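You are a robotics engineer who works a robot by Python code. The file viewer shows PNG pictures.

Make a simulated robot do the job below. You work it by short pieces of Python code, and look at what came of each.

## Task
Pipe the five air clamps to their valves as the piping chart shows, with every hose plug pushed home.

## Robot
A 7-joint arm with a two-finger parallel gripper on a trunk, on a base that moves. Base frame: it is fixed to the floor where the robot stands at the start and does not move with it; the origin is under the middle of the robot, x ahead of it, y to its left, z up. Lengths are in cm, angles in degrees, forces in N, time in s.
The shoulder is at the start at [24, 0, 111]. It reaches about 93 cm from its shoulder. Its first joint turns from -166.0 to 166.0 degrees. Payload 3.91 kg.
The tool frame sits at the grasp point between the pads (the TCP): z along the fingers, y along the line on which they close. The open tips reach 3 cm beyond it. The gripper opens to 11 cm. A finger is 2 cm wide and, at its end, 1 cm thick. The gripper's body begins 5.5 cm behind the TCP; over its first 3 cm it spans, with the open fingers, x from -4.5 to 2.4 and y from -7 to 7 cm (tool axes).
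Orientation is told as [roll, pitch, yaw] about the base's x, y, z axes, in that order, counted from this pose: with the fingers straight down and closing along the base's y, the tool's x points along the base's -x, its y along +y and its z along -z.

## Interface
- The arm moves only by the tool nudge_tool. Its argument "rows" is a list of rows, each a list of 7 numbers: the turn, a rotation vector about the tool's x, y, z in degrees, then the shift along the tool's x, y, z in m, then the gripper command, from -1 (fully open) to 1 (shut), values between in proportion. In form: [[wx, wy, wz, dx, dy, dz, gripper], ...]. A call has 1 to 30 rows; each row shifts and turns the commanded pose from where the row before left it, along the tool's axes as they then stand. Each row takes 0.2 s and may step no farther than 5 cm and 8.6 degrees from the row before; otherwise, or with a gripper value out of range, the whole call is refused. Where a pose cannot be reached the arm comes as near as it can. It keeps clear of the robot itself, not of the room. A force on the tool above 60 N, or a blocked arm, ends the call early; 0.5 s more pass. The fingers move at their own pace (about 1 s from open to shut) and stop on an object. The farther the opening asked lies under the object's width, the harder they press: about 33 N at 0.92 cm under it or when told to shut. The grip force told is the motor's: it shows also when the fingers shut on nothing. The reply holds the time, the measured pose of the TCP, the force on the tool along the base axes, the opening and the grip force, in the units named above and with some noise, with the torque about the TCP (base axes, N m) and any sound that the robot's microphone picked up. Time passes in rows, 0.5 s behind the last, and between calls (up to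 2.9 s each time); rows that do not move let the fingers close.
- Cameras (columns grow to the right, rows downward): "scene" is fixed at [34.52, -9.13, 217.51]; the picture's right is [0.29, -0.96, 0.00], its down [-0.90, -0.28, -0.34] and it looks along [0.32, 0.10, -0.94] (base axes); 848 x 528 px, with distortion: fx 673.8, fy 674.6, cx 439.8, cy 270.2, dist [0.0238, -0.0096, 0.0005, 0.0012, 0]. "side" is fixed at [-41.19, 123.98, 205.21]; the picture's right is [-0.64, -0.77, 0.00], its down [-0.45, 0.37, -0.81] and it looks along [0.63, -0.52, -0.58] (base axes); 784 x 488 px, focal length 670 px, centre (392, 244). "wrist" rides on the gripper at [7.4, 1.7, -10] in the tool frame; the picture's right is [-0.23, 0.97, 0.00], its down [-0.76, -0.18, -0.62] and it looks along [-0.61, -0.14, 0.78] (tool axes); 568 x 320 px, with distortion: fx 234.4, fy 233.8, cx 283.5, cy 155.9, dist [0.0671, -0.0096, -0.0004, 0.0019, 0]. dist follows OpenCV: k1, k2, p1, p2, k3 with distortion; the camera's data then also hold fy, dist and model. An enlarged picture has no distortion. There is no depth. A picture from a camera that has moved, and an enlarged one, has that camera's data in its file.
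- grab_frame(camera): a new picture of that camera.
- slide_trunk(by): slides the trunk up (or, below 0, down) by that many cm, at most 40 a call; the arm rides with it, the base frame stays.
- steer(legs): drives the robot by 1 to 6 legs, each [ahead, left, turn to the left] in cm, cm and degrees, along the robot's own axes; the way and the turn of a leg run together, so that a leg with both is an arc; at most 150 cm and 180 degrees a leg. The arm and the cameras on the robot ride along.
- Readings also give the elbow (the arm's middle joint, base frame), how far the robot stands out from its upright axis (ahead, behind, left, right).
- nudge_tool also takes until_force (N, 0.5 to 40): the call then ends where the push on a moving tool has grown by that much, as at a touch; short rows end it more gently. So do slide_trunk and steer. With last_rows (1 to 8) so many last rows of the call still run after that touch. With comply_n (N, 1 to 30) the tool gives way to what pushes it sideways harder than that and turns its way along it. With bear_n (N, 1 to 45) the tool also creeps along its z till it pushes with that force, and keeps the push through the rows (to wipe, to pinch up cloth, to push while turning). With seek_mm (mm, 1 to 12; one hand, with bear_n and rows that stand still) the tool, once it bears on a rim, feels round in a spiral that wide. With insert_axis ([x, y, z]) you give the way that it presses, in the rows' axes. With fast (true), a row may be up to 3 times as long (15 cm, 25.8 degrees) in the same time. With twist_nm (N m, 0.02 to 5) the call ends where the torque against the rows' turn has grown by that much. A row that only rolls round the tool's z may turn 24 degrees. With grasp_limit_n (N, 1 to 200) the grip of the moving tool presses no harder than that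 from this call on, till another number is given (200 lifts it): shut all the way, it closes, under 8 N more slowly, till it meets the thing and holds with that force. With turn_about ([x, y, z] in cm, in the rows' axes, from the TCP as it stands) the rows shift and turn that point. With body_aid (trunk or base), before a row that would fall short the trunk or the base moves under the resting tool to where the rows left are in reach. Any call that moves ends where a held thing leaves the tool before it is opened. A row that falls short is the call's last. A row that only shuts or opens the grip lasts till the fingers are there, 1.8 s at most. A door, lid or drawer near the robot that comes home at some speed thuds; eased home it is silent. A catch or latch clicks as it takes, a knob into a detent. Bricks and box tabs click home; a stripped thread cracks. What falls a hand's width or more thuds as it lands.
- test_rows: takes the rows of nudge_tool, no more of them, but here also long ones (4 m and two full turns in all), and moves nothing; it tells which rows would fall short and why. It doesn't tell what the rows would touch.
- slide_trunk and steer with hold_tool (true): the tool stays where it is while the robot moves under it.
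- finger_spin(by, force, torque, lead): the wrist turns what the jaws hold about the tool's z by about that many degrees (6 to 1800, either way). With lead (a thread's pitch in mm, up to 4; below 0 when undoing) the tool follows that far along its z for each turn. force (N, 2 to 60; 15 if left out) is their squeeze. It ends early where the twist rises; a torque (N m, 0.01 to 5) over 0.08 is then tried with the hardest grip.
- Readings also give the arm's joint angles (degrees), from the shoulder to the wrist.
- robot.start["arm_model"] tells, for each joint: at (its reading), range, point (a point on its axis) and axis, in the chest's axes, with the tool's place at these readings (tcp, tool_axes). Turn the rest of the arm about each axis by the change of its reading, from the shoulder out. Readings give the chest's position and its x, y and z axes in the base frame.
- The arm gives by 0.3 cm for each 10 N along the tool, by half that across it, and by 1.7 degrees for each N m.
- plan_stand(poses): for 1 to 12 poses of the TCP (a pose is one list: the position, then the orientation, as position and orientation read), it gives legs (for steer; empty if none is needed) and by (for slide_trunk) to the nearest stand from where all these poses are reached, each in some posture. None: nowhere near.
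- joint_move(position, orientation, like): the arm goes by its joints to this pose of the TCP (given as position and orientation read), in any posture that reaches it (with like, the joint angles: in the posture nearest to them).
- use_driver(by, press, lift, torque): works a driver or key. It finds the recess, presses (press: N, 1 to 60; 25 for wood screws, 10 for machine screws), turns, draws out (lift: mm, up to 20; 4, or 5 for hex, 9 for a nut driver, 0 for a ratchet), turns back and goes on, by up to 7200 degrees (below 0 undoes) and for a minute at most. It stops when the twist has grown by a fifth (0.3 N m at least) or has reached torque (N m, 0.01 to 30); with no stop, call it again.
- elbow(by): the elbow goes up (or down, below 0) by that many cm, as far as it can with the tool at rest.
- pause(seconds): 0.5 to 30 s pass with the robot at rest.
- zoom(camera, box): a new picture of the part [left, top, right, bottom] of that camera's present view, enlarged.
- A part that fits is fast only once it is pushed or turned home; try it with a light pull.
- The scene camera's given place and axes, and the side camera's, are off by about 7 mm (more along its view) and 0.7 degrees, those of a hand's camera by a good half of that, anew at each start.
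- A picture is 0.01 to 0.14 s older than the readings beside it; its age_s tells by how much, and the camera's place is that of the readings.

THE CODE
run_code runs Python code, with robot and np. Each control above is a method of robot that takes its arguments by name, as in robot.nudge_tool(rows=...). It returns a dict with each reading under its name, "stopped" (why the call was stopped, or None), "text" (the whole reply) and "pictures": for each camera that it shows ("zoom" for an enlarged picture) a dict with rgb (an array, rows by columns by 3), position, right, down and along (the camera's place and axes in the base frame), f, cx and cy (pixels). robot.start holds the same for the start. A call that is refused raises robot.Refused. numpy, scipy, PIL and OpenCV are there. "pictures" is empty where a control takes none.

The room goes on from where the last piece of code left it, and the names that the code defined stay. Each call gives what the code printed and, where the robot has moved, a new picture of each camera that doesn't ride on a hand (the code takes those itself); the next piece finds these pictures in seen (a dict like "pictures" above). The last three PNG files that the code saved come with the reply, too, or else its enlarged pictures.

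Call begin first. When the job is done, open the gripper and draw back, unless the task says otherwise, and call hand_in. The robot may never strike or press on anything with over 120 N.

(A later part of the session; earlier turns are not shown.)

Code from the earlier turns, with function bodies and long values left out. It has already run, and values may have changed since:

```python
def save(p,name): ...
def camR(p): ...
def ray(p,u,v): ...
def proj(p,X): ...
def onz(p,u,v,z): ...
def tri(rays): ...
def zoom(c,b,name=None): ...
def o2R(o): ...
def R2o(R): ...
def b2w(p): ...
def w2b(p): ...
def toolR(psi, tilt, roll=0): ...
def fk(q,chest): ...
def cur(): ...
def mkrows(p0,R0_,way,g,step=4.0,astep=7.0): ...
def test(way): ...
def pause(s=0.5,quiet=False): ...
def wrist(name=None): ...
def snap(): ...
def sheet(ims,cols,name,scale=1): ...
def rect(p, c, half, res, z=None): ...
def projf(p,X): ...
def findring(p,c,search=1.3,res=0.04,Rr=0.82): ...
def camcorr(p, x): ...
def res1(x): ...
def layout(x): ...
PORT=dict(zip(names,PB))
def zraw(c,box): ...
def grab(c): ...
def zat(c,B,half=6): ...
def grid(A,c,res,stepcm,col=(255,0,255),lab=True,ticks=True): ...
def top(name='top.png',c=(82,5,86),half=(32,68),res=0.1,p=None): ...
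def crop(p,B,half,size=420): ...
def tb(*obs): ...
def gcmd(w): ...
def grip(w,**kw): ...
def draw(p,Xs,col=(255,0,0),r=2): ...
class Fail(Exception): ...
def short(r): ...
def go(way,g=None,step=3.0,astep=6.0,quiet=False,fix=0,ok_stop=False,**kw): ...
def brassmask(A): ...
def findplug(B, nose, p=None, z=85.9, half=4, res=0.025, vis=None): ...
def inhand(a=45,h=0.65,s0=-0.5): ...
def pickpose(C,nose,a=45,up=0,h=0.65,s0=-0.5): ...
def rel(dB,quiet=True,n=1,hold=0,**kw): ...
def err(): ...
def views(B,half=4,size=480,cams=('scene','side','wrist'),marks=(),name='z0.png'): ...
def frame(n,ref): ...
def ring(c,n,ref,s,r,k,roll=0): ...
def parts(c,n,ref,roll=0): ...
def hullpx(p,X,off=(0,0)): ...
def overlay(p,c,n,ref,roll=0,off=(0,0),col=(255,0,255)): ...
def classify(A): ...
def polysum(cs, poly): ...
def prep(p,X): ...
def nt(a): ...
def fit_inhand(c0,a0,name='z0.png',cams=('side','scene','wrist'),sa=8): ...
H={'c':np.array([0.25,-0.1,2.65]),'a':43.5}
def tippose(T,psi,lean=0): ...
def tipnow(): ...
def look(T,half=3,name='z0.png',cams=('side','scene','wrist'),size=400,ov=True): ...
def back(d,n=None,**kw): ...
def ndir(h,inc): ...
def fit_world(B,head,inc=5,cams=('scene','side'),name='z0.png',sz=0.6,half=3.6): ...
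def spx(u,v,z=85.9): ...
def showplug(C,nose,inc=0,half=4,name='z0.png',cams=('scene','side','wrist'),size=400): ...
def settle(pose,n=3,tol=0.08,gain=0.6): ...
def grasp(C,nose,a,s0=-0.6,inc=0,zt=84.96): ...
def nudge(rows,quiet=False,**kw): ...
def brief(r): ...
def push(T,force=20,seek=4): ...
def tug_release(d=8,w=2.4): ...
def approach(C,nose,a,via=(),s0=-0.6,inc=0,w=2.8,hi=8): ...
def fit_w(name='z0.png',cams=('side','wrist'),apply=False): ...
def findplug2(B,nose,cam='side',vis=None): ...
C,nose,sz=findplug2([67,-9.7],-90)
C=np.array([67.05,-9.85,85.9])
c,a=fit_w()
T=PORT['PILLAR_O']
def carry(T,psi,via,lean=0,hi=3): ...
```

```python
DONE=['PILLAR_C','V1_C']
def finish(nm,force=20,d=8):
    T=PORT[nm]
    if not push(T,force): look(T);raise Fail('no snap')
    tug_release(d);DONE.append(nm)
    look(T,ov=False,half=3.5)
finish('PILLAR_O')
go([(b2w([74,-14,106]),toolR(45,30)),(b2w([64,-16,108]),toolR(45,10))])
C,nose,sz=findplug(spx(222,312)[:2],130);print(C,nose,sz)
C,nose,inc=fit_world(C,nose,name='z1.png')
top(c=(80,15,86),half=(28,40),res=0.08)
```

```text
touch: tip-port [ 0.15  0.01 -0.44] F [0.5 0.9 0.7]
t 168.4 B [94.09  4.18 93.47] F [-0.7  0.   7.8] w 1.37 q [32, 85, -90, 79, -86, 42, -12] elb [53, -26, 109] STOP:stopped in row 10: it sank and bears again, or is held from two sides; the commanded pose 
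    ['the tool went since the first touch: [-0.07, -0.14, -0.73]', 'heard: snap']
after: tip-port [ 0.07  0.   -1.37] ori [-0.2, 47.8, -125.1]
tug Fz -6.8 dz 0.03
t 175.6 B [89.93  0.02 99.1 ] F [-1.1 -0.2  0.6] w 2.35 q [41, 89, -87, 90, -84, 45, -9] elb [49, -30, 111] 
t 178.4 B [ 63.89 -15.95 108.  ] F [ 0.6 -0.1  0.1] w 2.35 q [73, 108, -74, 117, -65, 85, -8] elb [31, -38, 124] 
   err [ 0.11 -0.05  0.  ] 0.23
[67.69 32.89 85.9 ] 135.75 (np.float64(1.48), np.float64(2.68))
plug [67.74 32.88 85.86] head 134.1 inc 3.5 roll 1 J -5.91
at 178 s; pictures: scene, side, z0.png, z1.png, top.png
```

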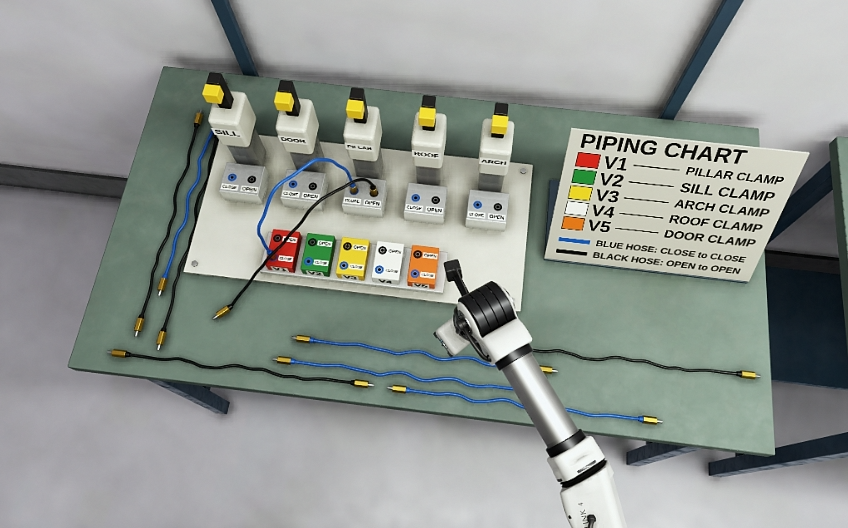

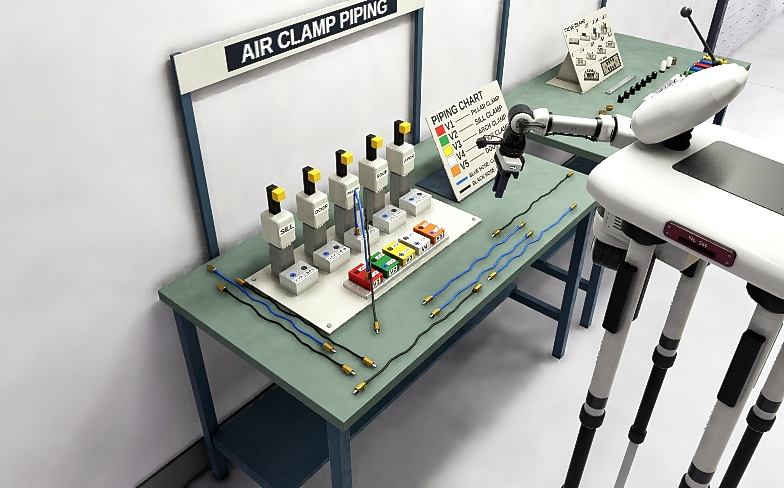

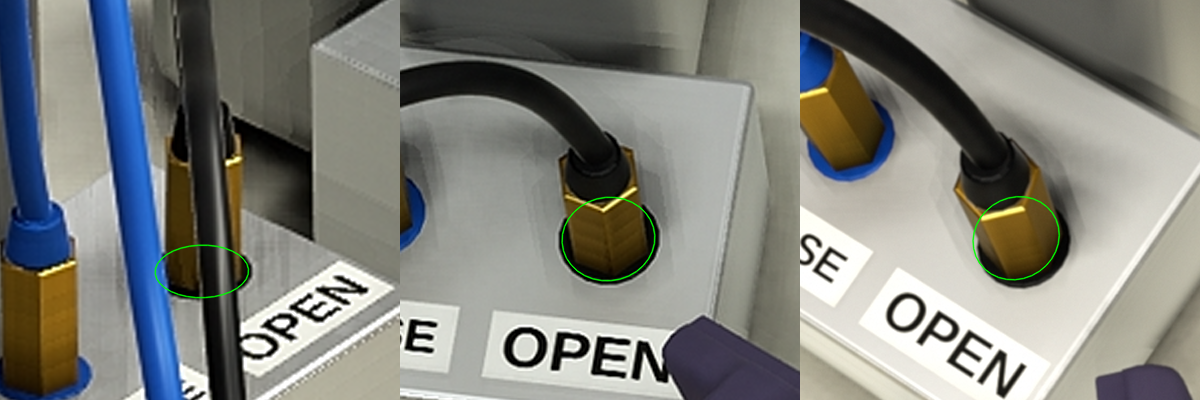

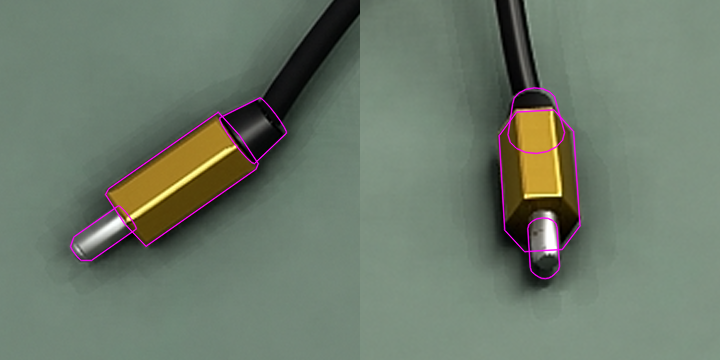

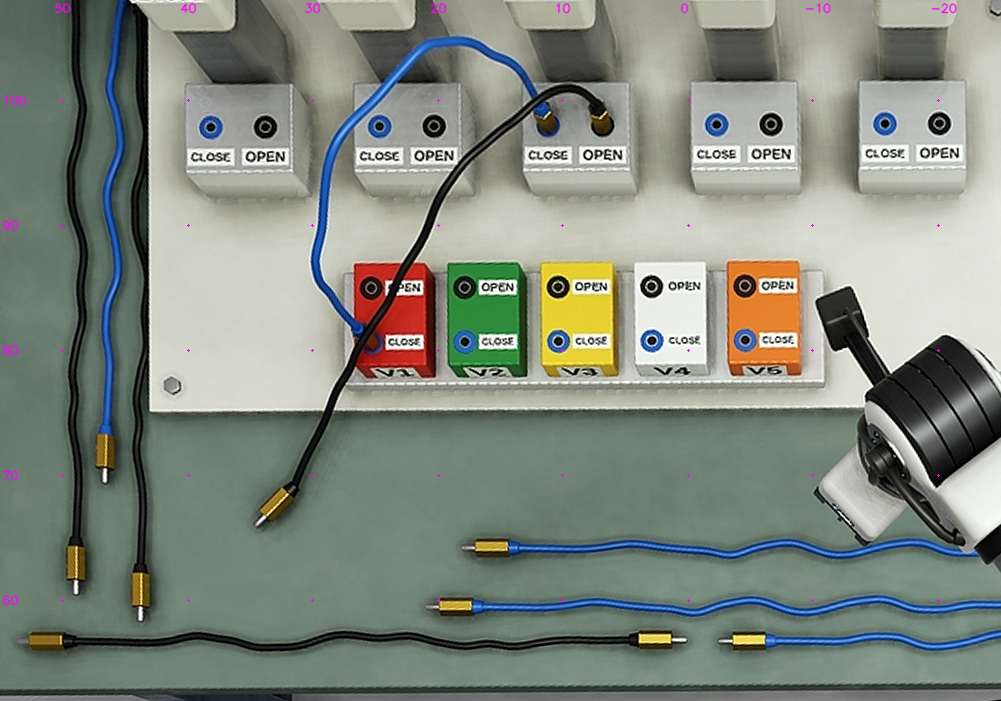

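```python
nose=135.0;inc=0
H['c'],H['a']=inhand(30,0.8,-0.75)[0],30
via=[(b2w([62,10,106]),toolR(0,0)),(b2w([63,32,104]),toolR(-45,-10))]
for psi in (-75,-60,-50):
    print(psi,test(via+[pickpose(C,nose,30,s0=-0.75),(b2w([70,34,101]),toolR(-45,10)),tippose([76,33,99],-50),tippose(PORT['V1_O'],psi)])['text'])
way=via+[pickpose(C+[-3,3,0],nose,30,up=8,s0=-0.75),pickpose(C+[-2,2,0],nose,30,up=4,s0=-0.75)]
go(way,g=gcmd(2.6))
go([pickpose(C,nose,30,up=3,s0=-0.75),pickpose(C,nose,30,up=1.2,s0=-0.75)],step=1,until_force=5)
showplug(C,nose)
views(np.array([75,25,92.]),9,size=500,cams=('scene','side'),name='z1.png');
```

```text
-75 would fall short: row 6 (row 6: the arm is stretched; short by 0.5 cm and 1.0 degrees; the last pose is in reach with the trunk moved by -5.0 cm; with body_aid the robot looks for a place from which the rows are in reach)
-60 every row is in reach
-50 every row is in reach
t 183.5 B [67.13 33.96 92.16] F [ 0.5 -0.1 -0.3] w 2.55 q [-1, 90, -92, 81, -62, 75, 113] elb [60, -6, 111] 
   err [-0.41 -0.07  0.15] 0.41
t 185.7 B [68.54 31.82 89.46] F [ 0.3 -0.2  0. ] w 2.55 q [1, 88, -93, 80, -64, 75, 110] elb [60, -7, 110] 
   err [0.17 0.08 0.05] 0.44
at 186 s; pictures: scene, side, z0.png, z1.png
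```

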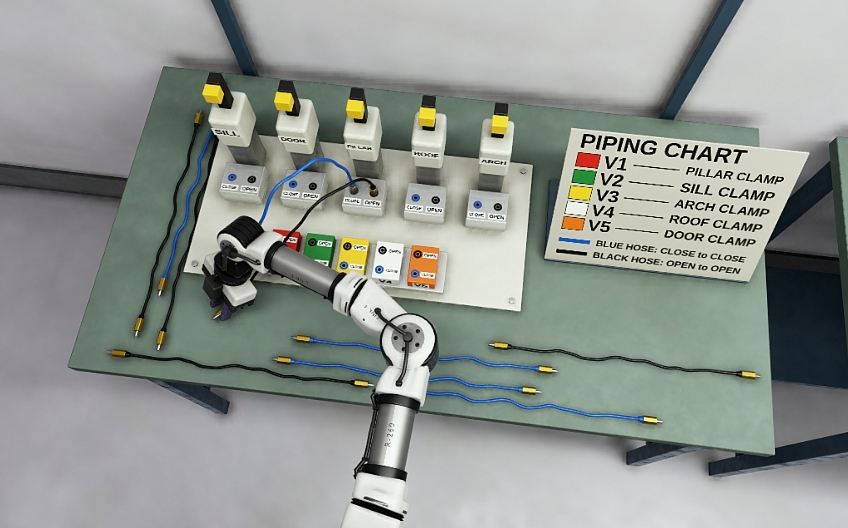

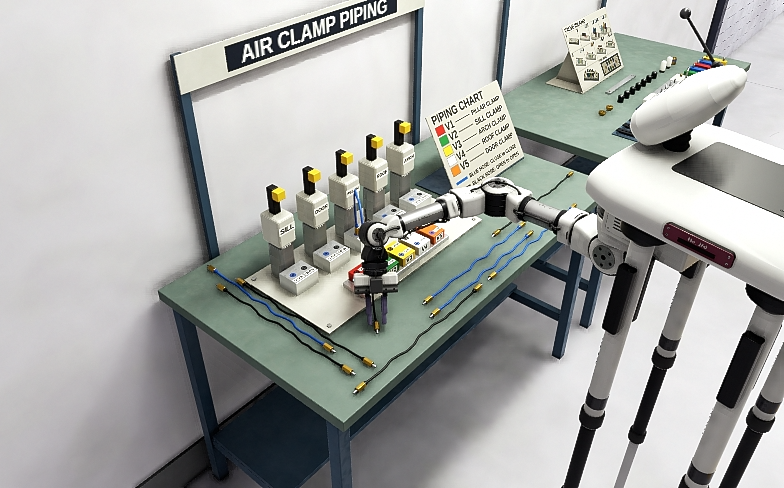

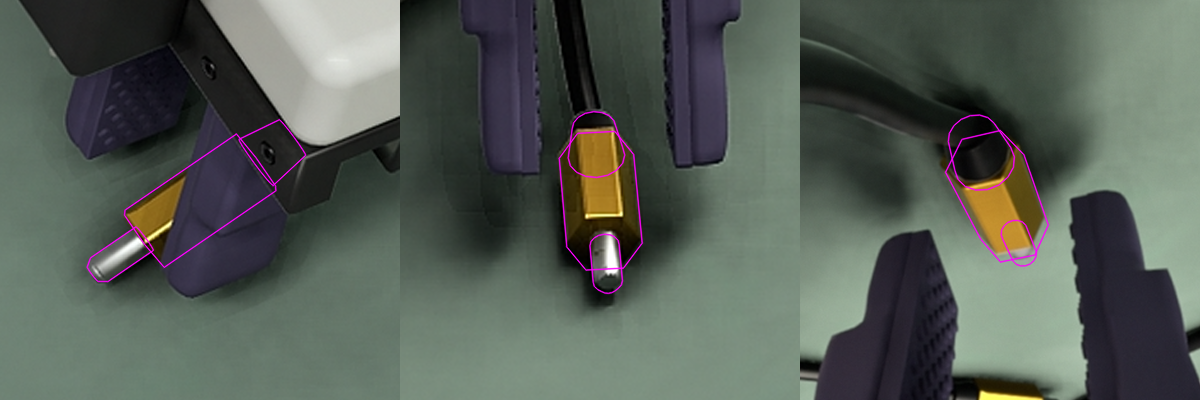

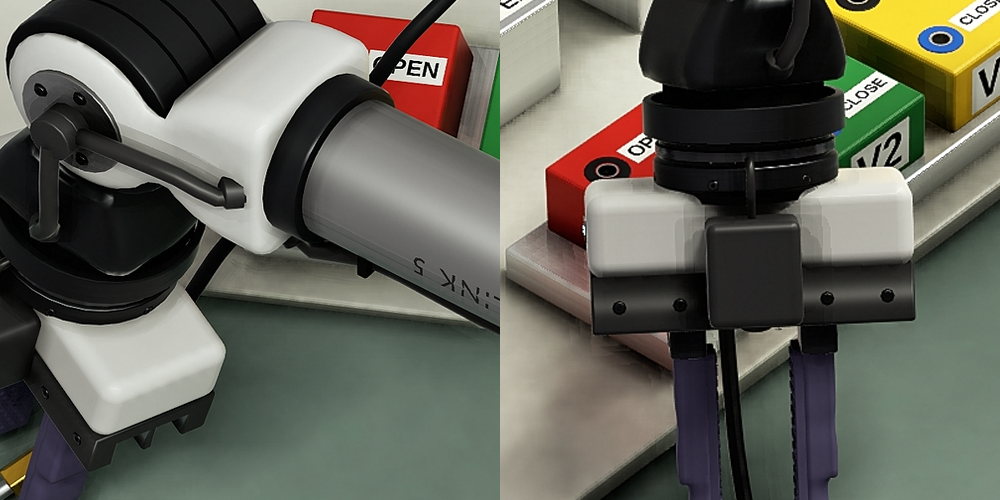

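```python
grasp(C,nose,30,s0=-0.75)
H['c'][1]=-0.07
rel([0,0,6],n=4,until_force=5)
go([(b2w([71,33,100]),toolR(-45,10)),tippose([74,32,97],-50)],step=2.5);pause(quiet=True)
c,a=fit_w(cams=('scene','wrist'))
views(np.array([85,20,100.]),17,size=500,cams=('scene','side'),name='z1.png');
```

```text
settle [0.06 0.18 0.03]
corner z 85.06 stopped
t 190.8 B [68.79 31.88 88.2 ] F [ 0.1 -0.   0.3] w 1.34 q [1, 86, -94, 79, -64, 75, 108] elb [59, -8, 109] 
nominal in hand {'c': array([ 0.03, -0.1 ,  2.74]), 'a': 30}
t 197.3 B [ 72.45  33.22 100.82] F [0.  0.2 0.1] w 1.34 q [-37, 112, -127, 68, -97, 110, 132] elb [53, 14, 123] 
   err [-0.04  0.56  0.03] 0.44
inhand c [-0.03 -0.07  2.71] a 28.8 d(m,y,n) [-0.05 -0.    0.04] roll 2 tip shift -0.10610596928639099 J -1.18
at 198 s; pictures: scene, side, z0.png, z1.png
```

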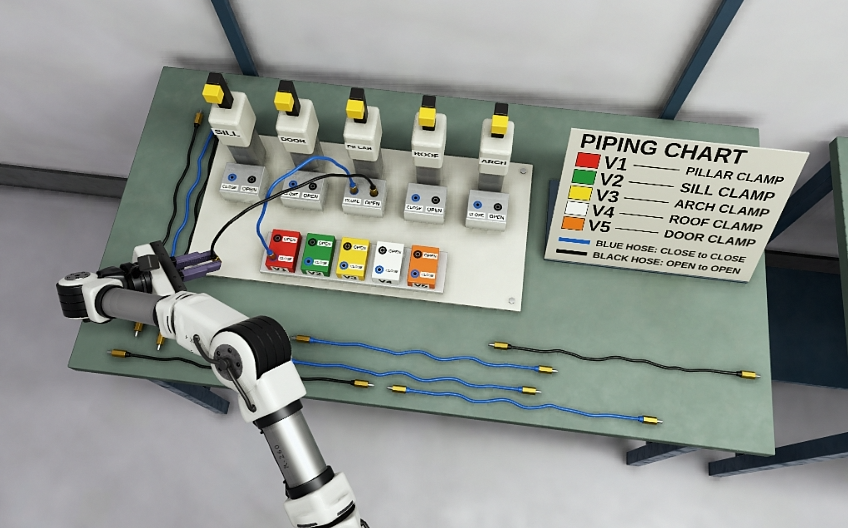

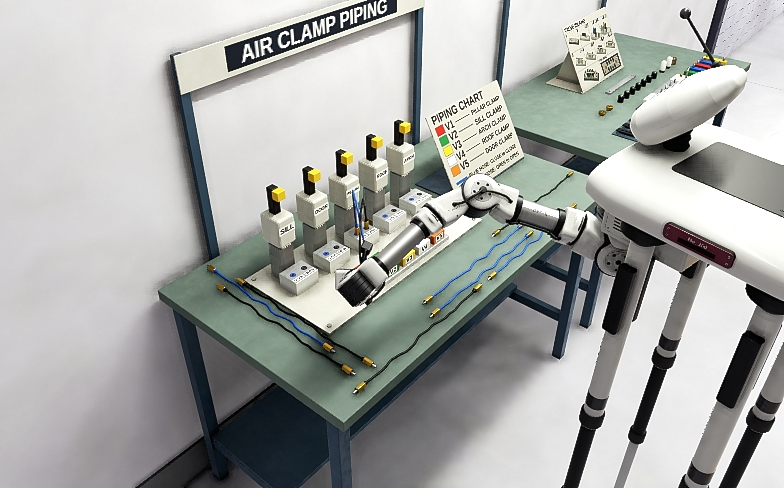

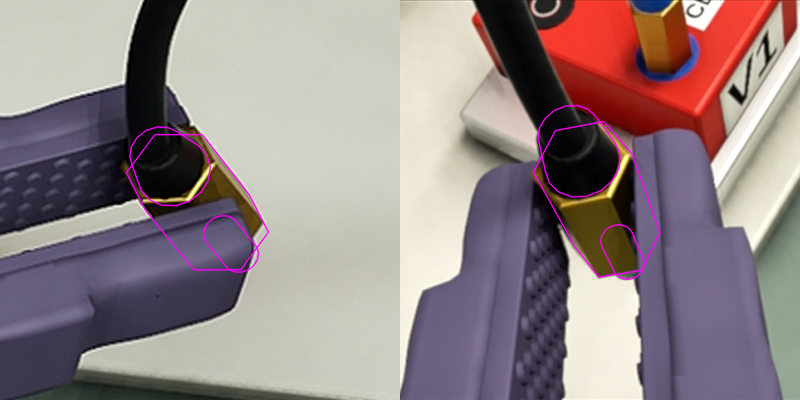

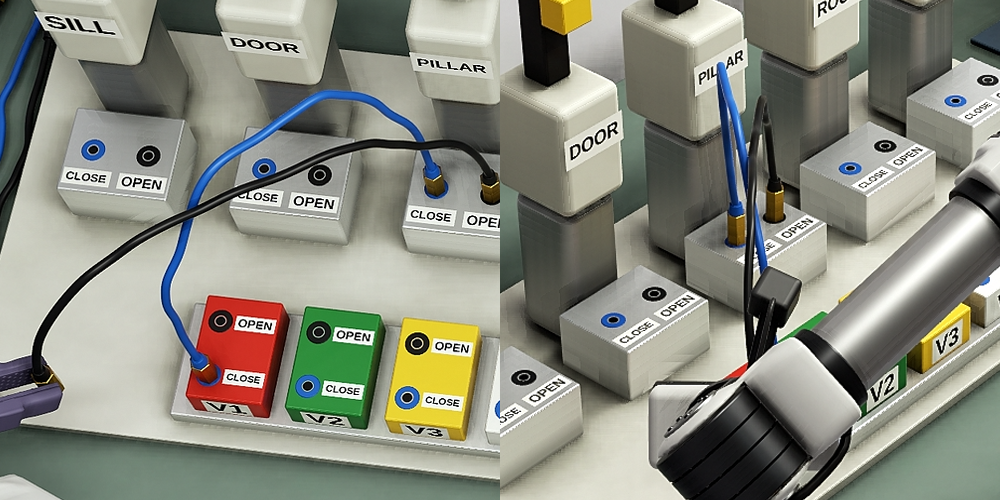

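```python
H['c'],H['a']=(c+H['c'])/2,29.4
T=PORT['V1_O']
carry(T,-60,[tippose([82,30,95.5],-60)])
look(T,half=4,cams=('scene','wrist'),size=500)
```

```text
t 201.1 B [81.97 26.   94.93] F [ 0.4  0.1 -0.7] w 1.34 q [-33, 103, -132, 53, -101, 105, 127] elb [55, 12, 117] 
   err [-0.04 -0.18  0.24] 0.2
settle [-0.01 -0.04  0.01]
at 202 s; pictures: scene, side, z0.png
```

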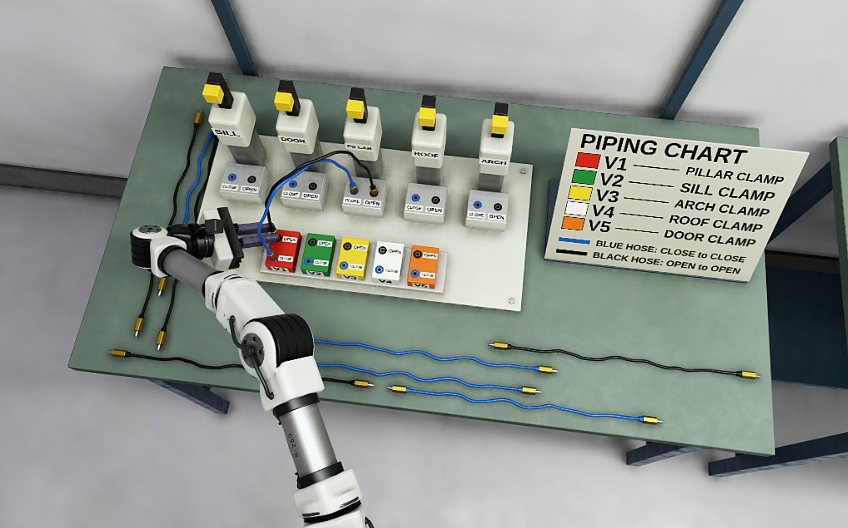

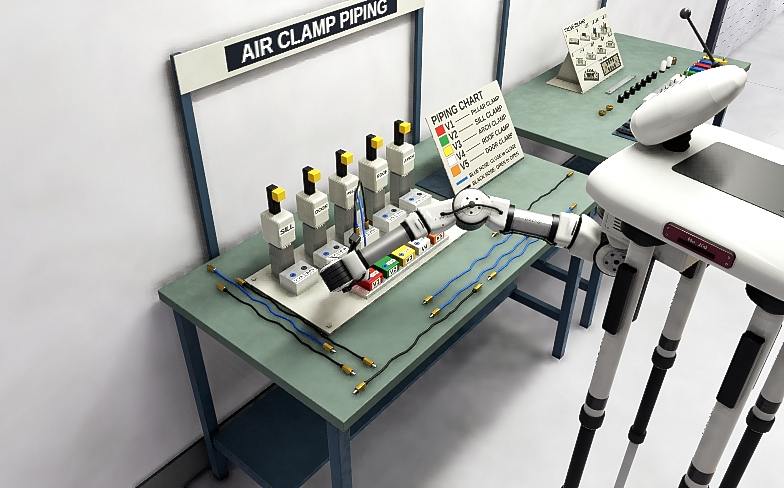

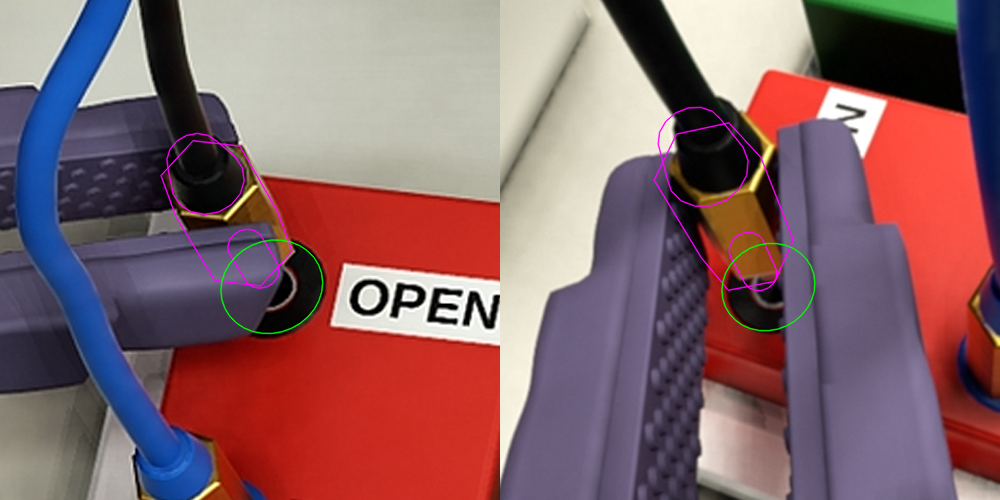

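```python
finish('V1_O')
go([(b2w([72,36,104]),toolR(-45,30)),(b2w([62,20,108]),toolR(0,10)),(b2w([64,-16,108]),toolR(45,10))])
top(c=(80,5,86),half=(30,66),res=0.1)
```

```text
touch: tip-port [ 0.02  0.03 -0.54] F [ 2.7  1.1 -0.5]
t 207.9 B [81.99 26.   93.03] F [1.6 1.7 8.4] w 1.34 q [-35, 100, -134, 50, -103, 106, 127] elb [55, 13, 115] STOP:stopped in row 10: it sank and bears again, or is held from two sides; the commanded pose 
    ['the tool went since the first touch: [0.01, 0.18, -0.81]', 'heard: snap']
after: tip-port [ 0.13 -0.02 -1.4 ] ori [0.6, 63.8, 130.1]
tug Fz -7.8 dz 0.02
t 214.9 B [78.73 32.28 97.01] F [-0.3  0.4 -0.8] w 2.37 q [-44, 99, -132, 40, -102, 111, 123] elb [52, 18, 115] 
t 221.2 B [ 63.97 -16.19 107.81] F [ 0.4 -0.3  0.1] w 2.37 q [69, 95, -67, 116, -73, 98, -4] elb [34, -39, 116] 
   err [0.03 0.19 0.19] 0.32
at 221 s; pictures: scene, side, z0.png, top.png
```

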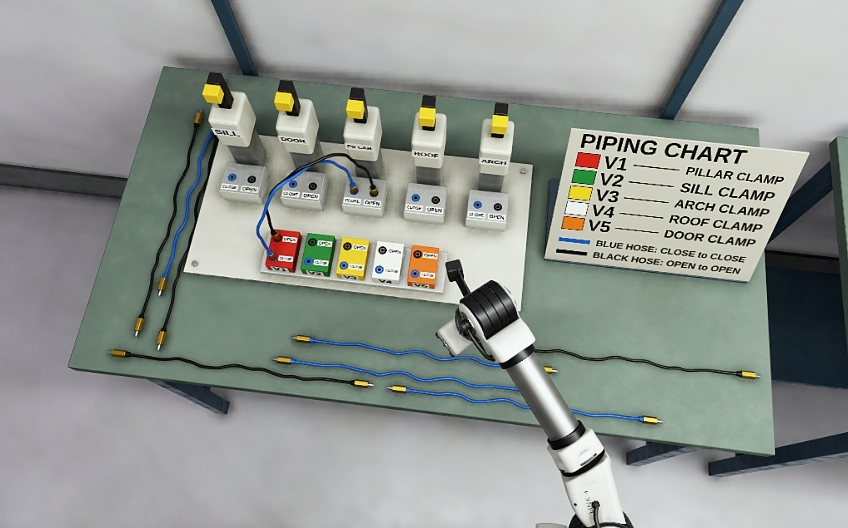

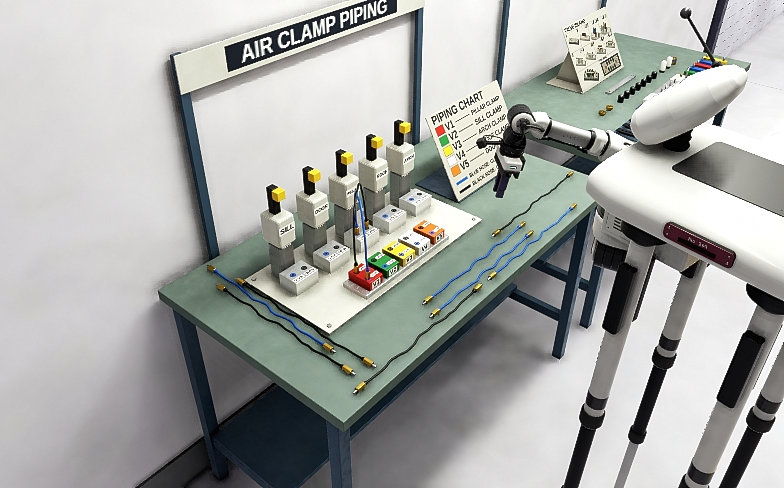

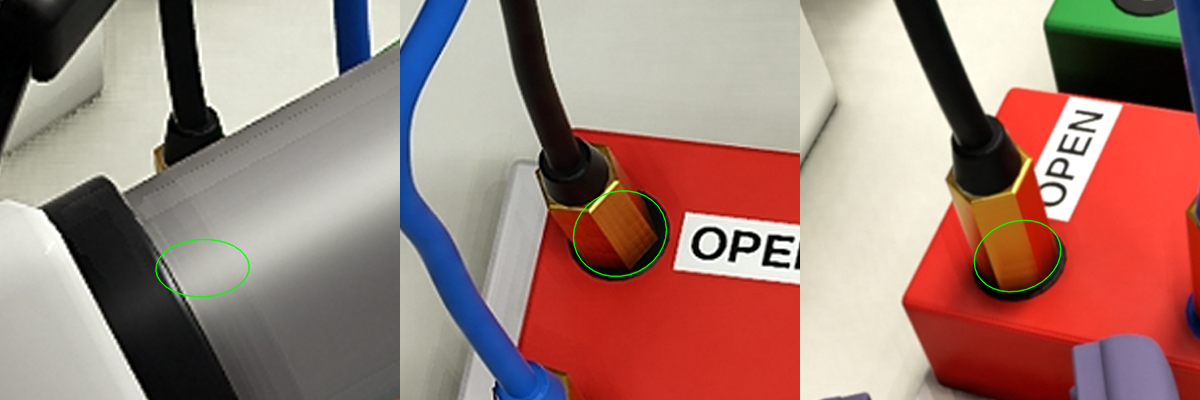

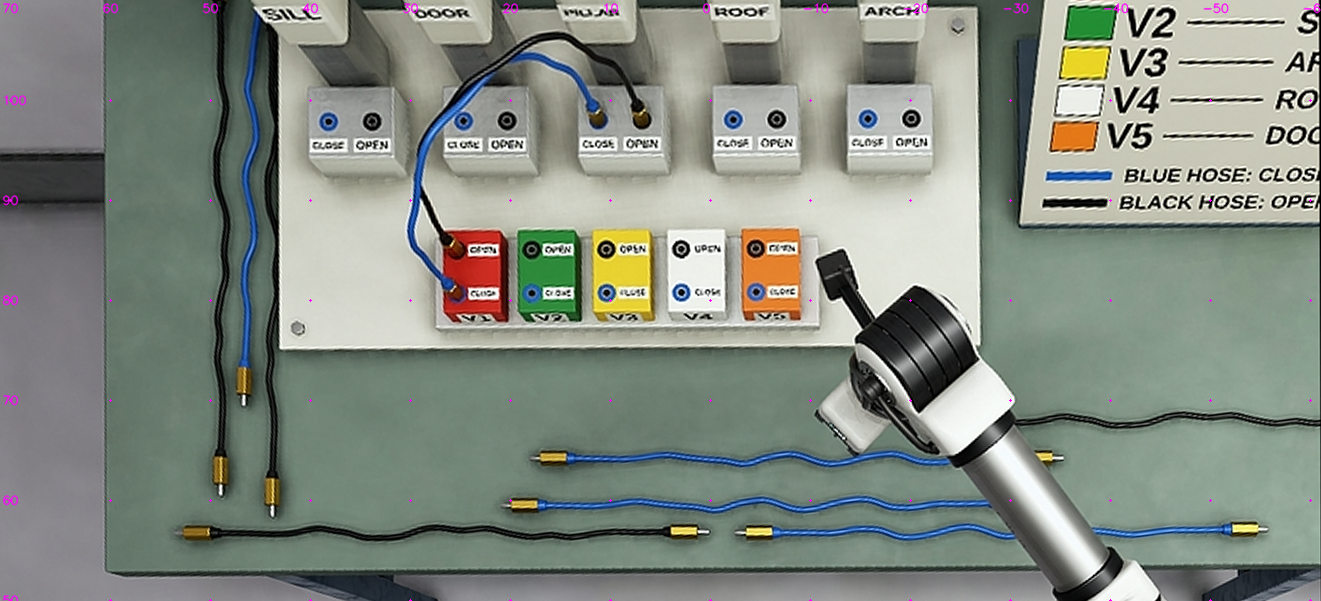

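```python
def pick(C,nose,a=40,s0=-0.6,w=2.3,off=0.0,via=(),inc=0,hi=8):
    side=ndir(nose+90,0)*off
    approach(C+side,nose,a,via,s0=s0,w=w,inc=inc,hi=hi)
    grasp(C+side,nose,a,s0=s0,inc=inc)
    H['c'][1]=-0.07
    rel([0,0,6],n=4,until_force=5)
C,nose,sz=findplug([56.7,2.5],-90);print(C,nose,sz)
pick(C,nose,40,off=-0.15,via=[(b2w([60,0,104]),toolR(80,-10))])
go([(b2w([61,0,99]),toolR(90,0)),tippose([68,-5,95],75)],step=2.5);pause(quiet=True)
c,a=fit_w()
```

```text
[56.85  2.58 85.9 ] -90.0 (np.float64(1.45), np.float64(2.78))
t 226.1 B [56.62  4.5  89.44] F [-0.4  0.3 -1. ] w 2.37 q [13, 109, -111, 124, -81, 102, 6] elb [57, -14, 121] 
   err [ 0.08 -0.16 -0.05] 0.13
settle [ 0.11 -0.17 -0.04]
corner z 84.93 stopped
t 231.1 B [56.54  4.39 88.1 ] F [ 0.3 -0.2  0.4] w 1.33 q [12, 108, -113, 124, -82, 101, 6] elb [57, -14, 121] 
nominal in hand {'c': array([ 0.1 , -0.1 ,  2.85]), 'a': 40}
t 237.5 B [67.57 -7.12 99.26] F [-1.   0.4  0.3] w 1.33 q [71, 74, -78, 117, -66, 70, -43] elb [33, -38, 102] 
   err [-0.08 -0.07 -0.  ] 0.3
inhand c [ 0.15 -0.11  2.82] a 44.4 d(m,y,n) [ 0.01 -0.04 -0.06] roll 2 tip shift 0.2035332147702246 J -0.75
at 238 s; pictures: scene, side, z0.png
```

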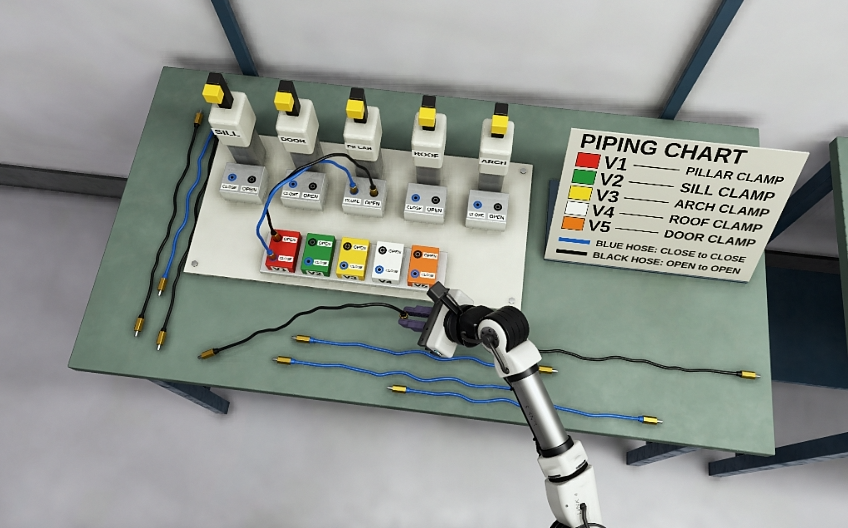

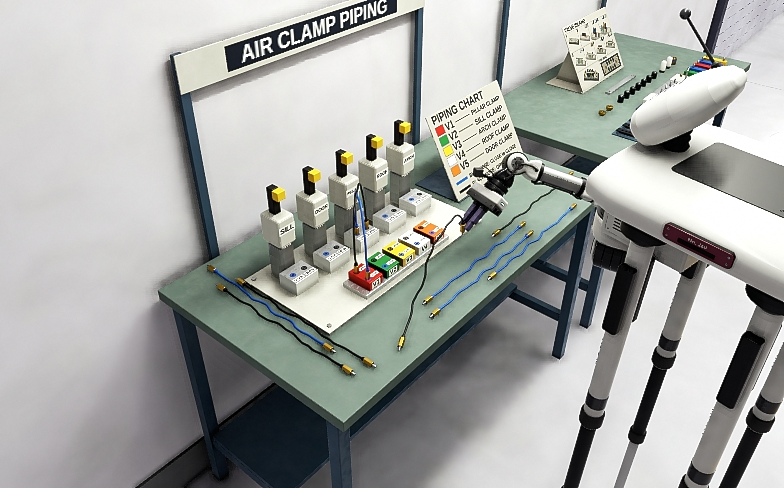

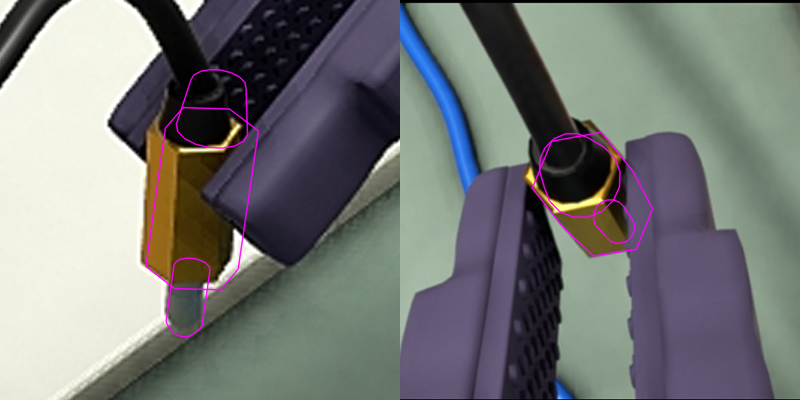

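```python
c,a=fit_inhand(H['c'],H['a'],cams=('side','wrist'),name='z1.png',sa=4)
H['c'],H['a']=c*[1,0,1]+[0,-0.07,0],a
T=PORT['V5_O']
carry(T,50,[tippose([76,-6,96],60)])
look(T)
```

```text
inhand c [ 0.25 -0.2   2.82] a 41.1 roll -5 offs [-0.19 -0.1 ] J -3.34
t 241.2 B [81.93 -7.03 95.72] F [ 0.5  0.5 -1.3] w 1.33 q [58, 78, -84, 102, -84, 52, -22] elb [40, -36, 104] 
   err [-0.01  0.23 -0.23] 0.57
settle [-0.13  0.01  0.  ]
at 243 s; pictures: scene, side, z1.png, z0.png
```

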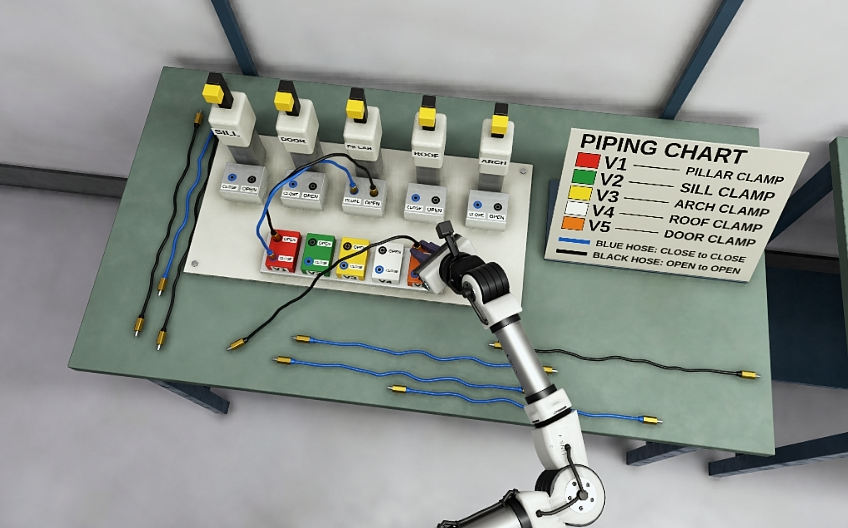

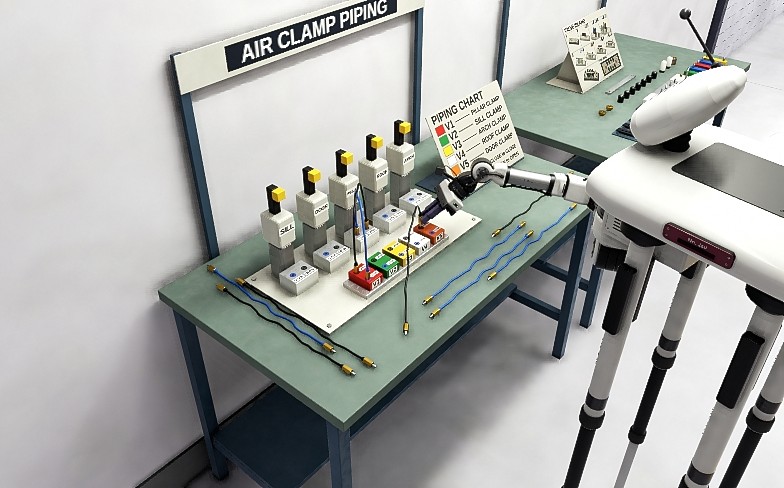

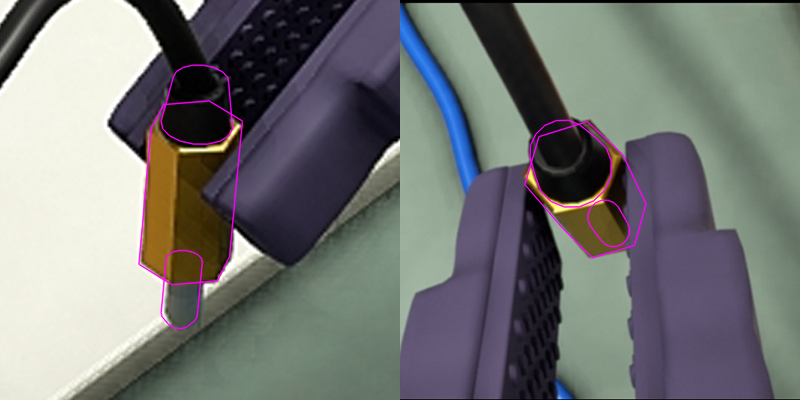

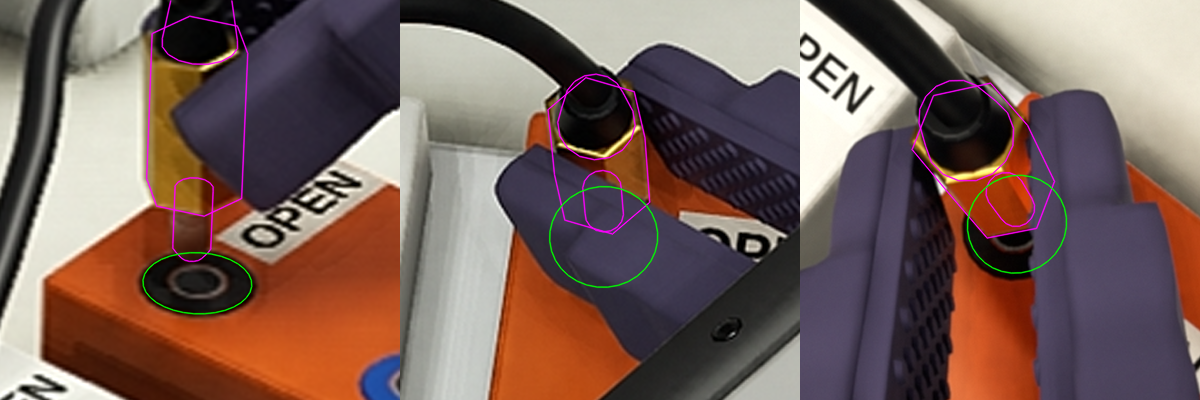

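```python
finish('V5_O')
go((b2w([68,-16,108]),toolR(45,10)))
C,nose,sz=findplug(spx(236,344)[:2],130);print(C,nose,sz)
C,nose2,inc=fit_world(C,nose,name='z1.png')
```

```text
touch: tip-port [-0.   -0.03 -0.45] F [-2.7 -0.  -0.8]
t 250.0 B [81.63 -6.89 93.32] F [-2.5  0.1  8.7] w 1.33 q [60, 72, -85, 104, -85, 47, -27] elb [38, -35, 101] STOP:stopped in row 10: it sank and bears again, or is held from two sides; the commanded pose 
    ['the tool went since the first touch: [-0.19, -0.21, -0.93]', 'heard: snap']
after: tip-port [ 0.03  0.24 -1.29] ori [1.6, 55.4, -118.1]
tug Fz -7.3 dz 0.04
t 257.3 B [ 77.45 -11.98  98.1 ] F [-0.5  0.2 -1.2] w 2.32 q [69, 75, -81, 109, -78, 53, -30] elb [34, -38, 102] 
t 259.5 B [ 68.14 -16.26 108.13] F [ 0.3 -0.1  0.1] w 2.32 q [67, 108, -76, 109, -67, 86, -10] elb [35, -37, 123] 
   err [-0.14  0.26 -0.13] 0.5
[61.52 28.39 85.9 ] 127.00000000000001 (np.float64(1.47), np.float64(2.74))
plug [61.49 28.35 86.05] head 128.3 inc -3.4 roll 2 J -5.8
at 259 s; pictures: scene, side, z0.png, z1.png
```

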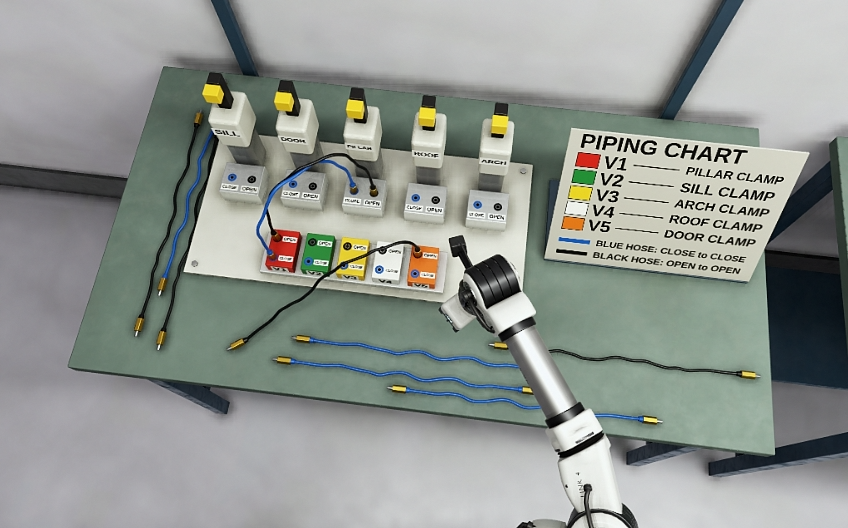

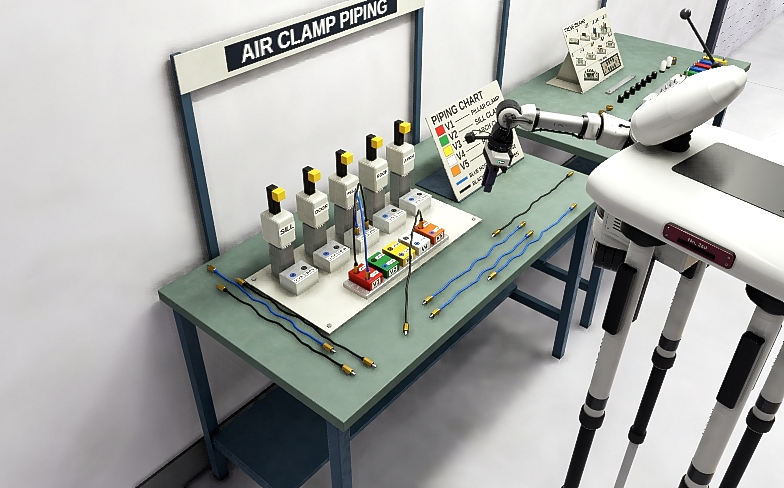

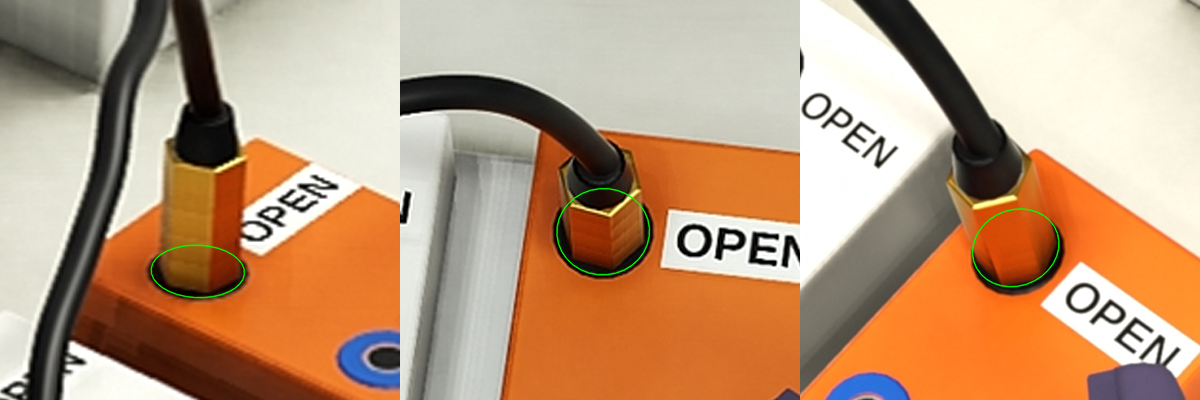

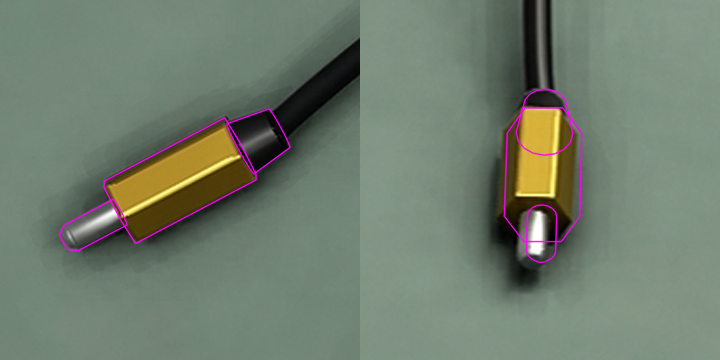

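```python
C,nose=np.array([61.52,28.39,85.9]),127.0
pick(C,nose,40,w=2.6,via=[(b2w([62,10,108]),toolR(0,0)),(b2w([61,26,104]),toolR(-53,-20))])
go([(b2w([64,26,99]),toolR(-53,0)),tippose([69,23,98],-50,-15)],step=2.5);pause(quiet=True)
c,a=fit_w(cams=('scene','wrist'))
T=PORT['DOOR_O']
way=[tippose([76,26,104],-50,-25),tippose([83,27,107],-50,-25),tippose([89,25,105],-48,-20)]
print(test(way+[tippose([93,21.5,99],-45),tippose(T-[0,0,1.5],-45)])['text'])
go(way,step=2,until_force=6)
views(np.array([86,12,100.]),20,size=560,cams=('scene','side'),name='z1.png');
```

```text
t 266.4 B [62.43 26.93 89.32] F [-0.9 -0.5 -1. ] w 2.56 q [17, 84, -94, 100, -62, 65, 118] elb [57, -17, 107] 
   err [0.15 0.05 0.07] 0.23
settle [-0.14 -0.05  0.18]
corner z 84.97 stopped
t 271.1 B [62.82 26.97 87.97] F [-0.4 -0.2 -0.1] w 1.35 q [16, 83, -95, 100, -63, 64, 118] elb [57, -17, 106] 
nominal in hand {'c': array([ 0.  , -0.1 ,  2.71]), 'a': 40}
t 276.9 B [ 68.5   23.88 102.61] F [ 0.4 -0.1 -0.2] w 1.35 q [-8, 118, -104, 97, -87, 101, 138] elb [56, -2, 127] 
   err [-0.14 -0.23  0.03] 0.35
inhand c [0.17 0.06 2.92] a 41.0 d(m,y,n) [ 0.27  0.13 -0.  ] roll -1 tip shift 0.3141528769314119 J -0.54
every row is in reach
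t 287.4 B [ 88.48  25.37 109.6 ] F [ 0.4  1.2 -0.3] w 1.35 q [-26, 110, -109, 34, -94, 98, 92] elb [56, 9, 122] 
   err [ 0.13 -0.04  0.1 ] 0.22
at 287 s; pictures: scene, side, z0.png, z1.png
```

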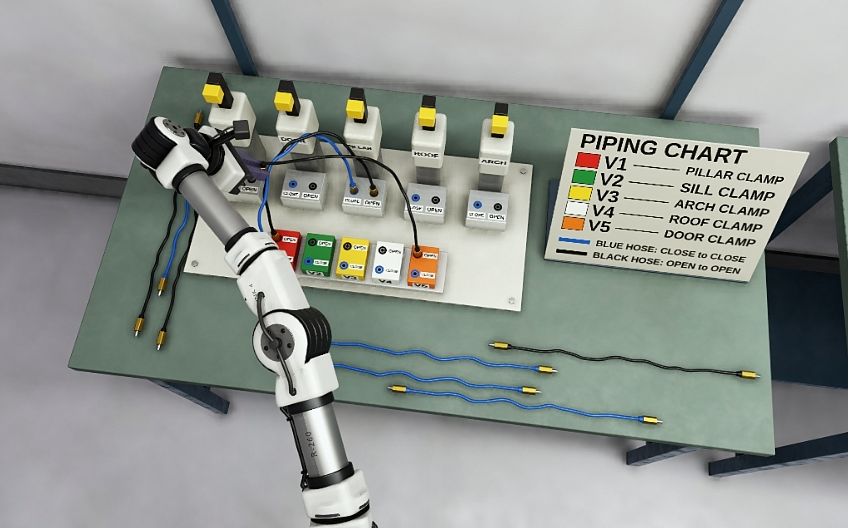

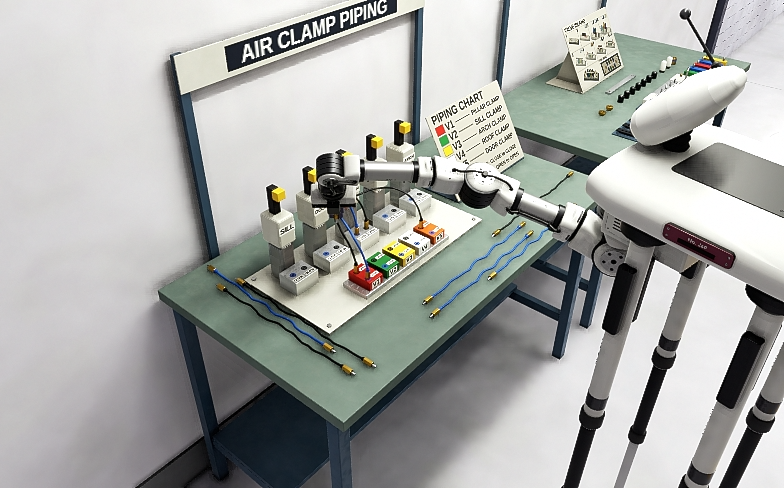

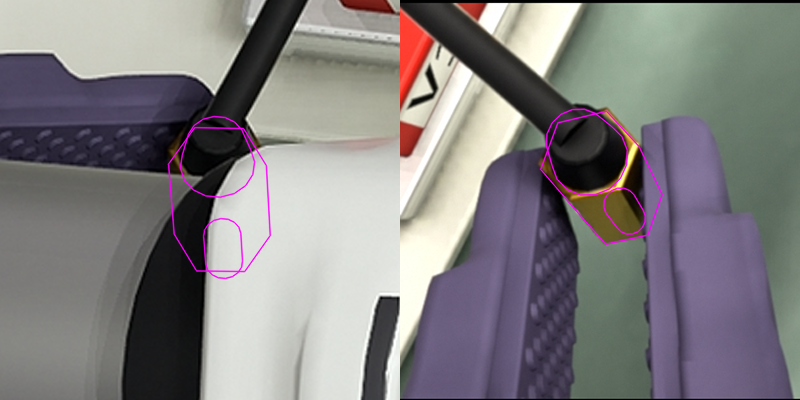

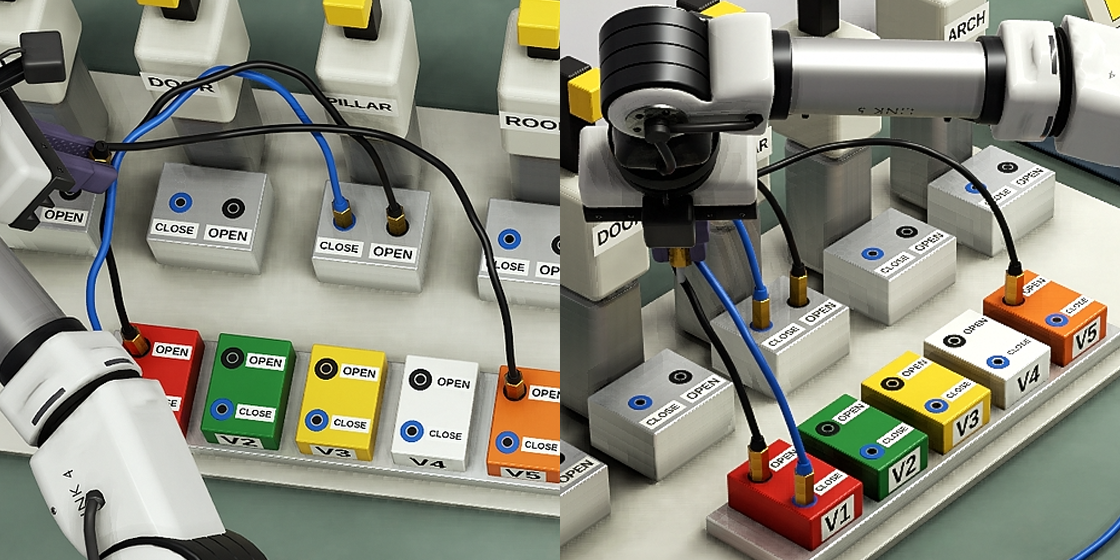

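```python
c_w,a_w=c,a
views(np.array([89,21,108.]),8,size=520,cams=('scene','side'),name='z1.png');
w=wrist('w0.png');print(tipnow())
```

```text
[ 88.86  25.03 104.9 ]
at 287 s; pictures: z1.png, w0.png
```

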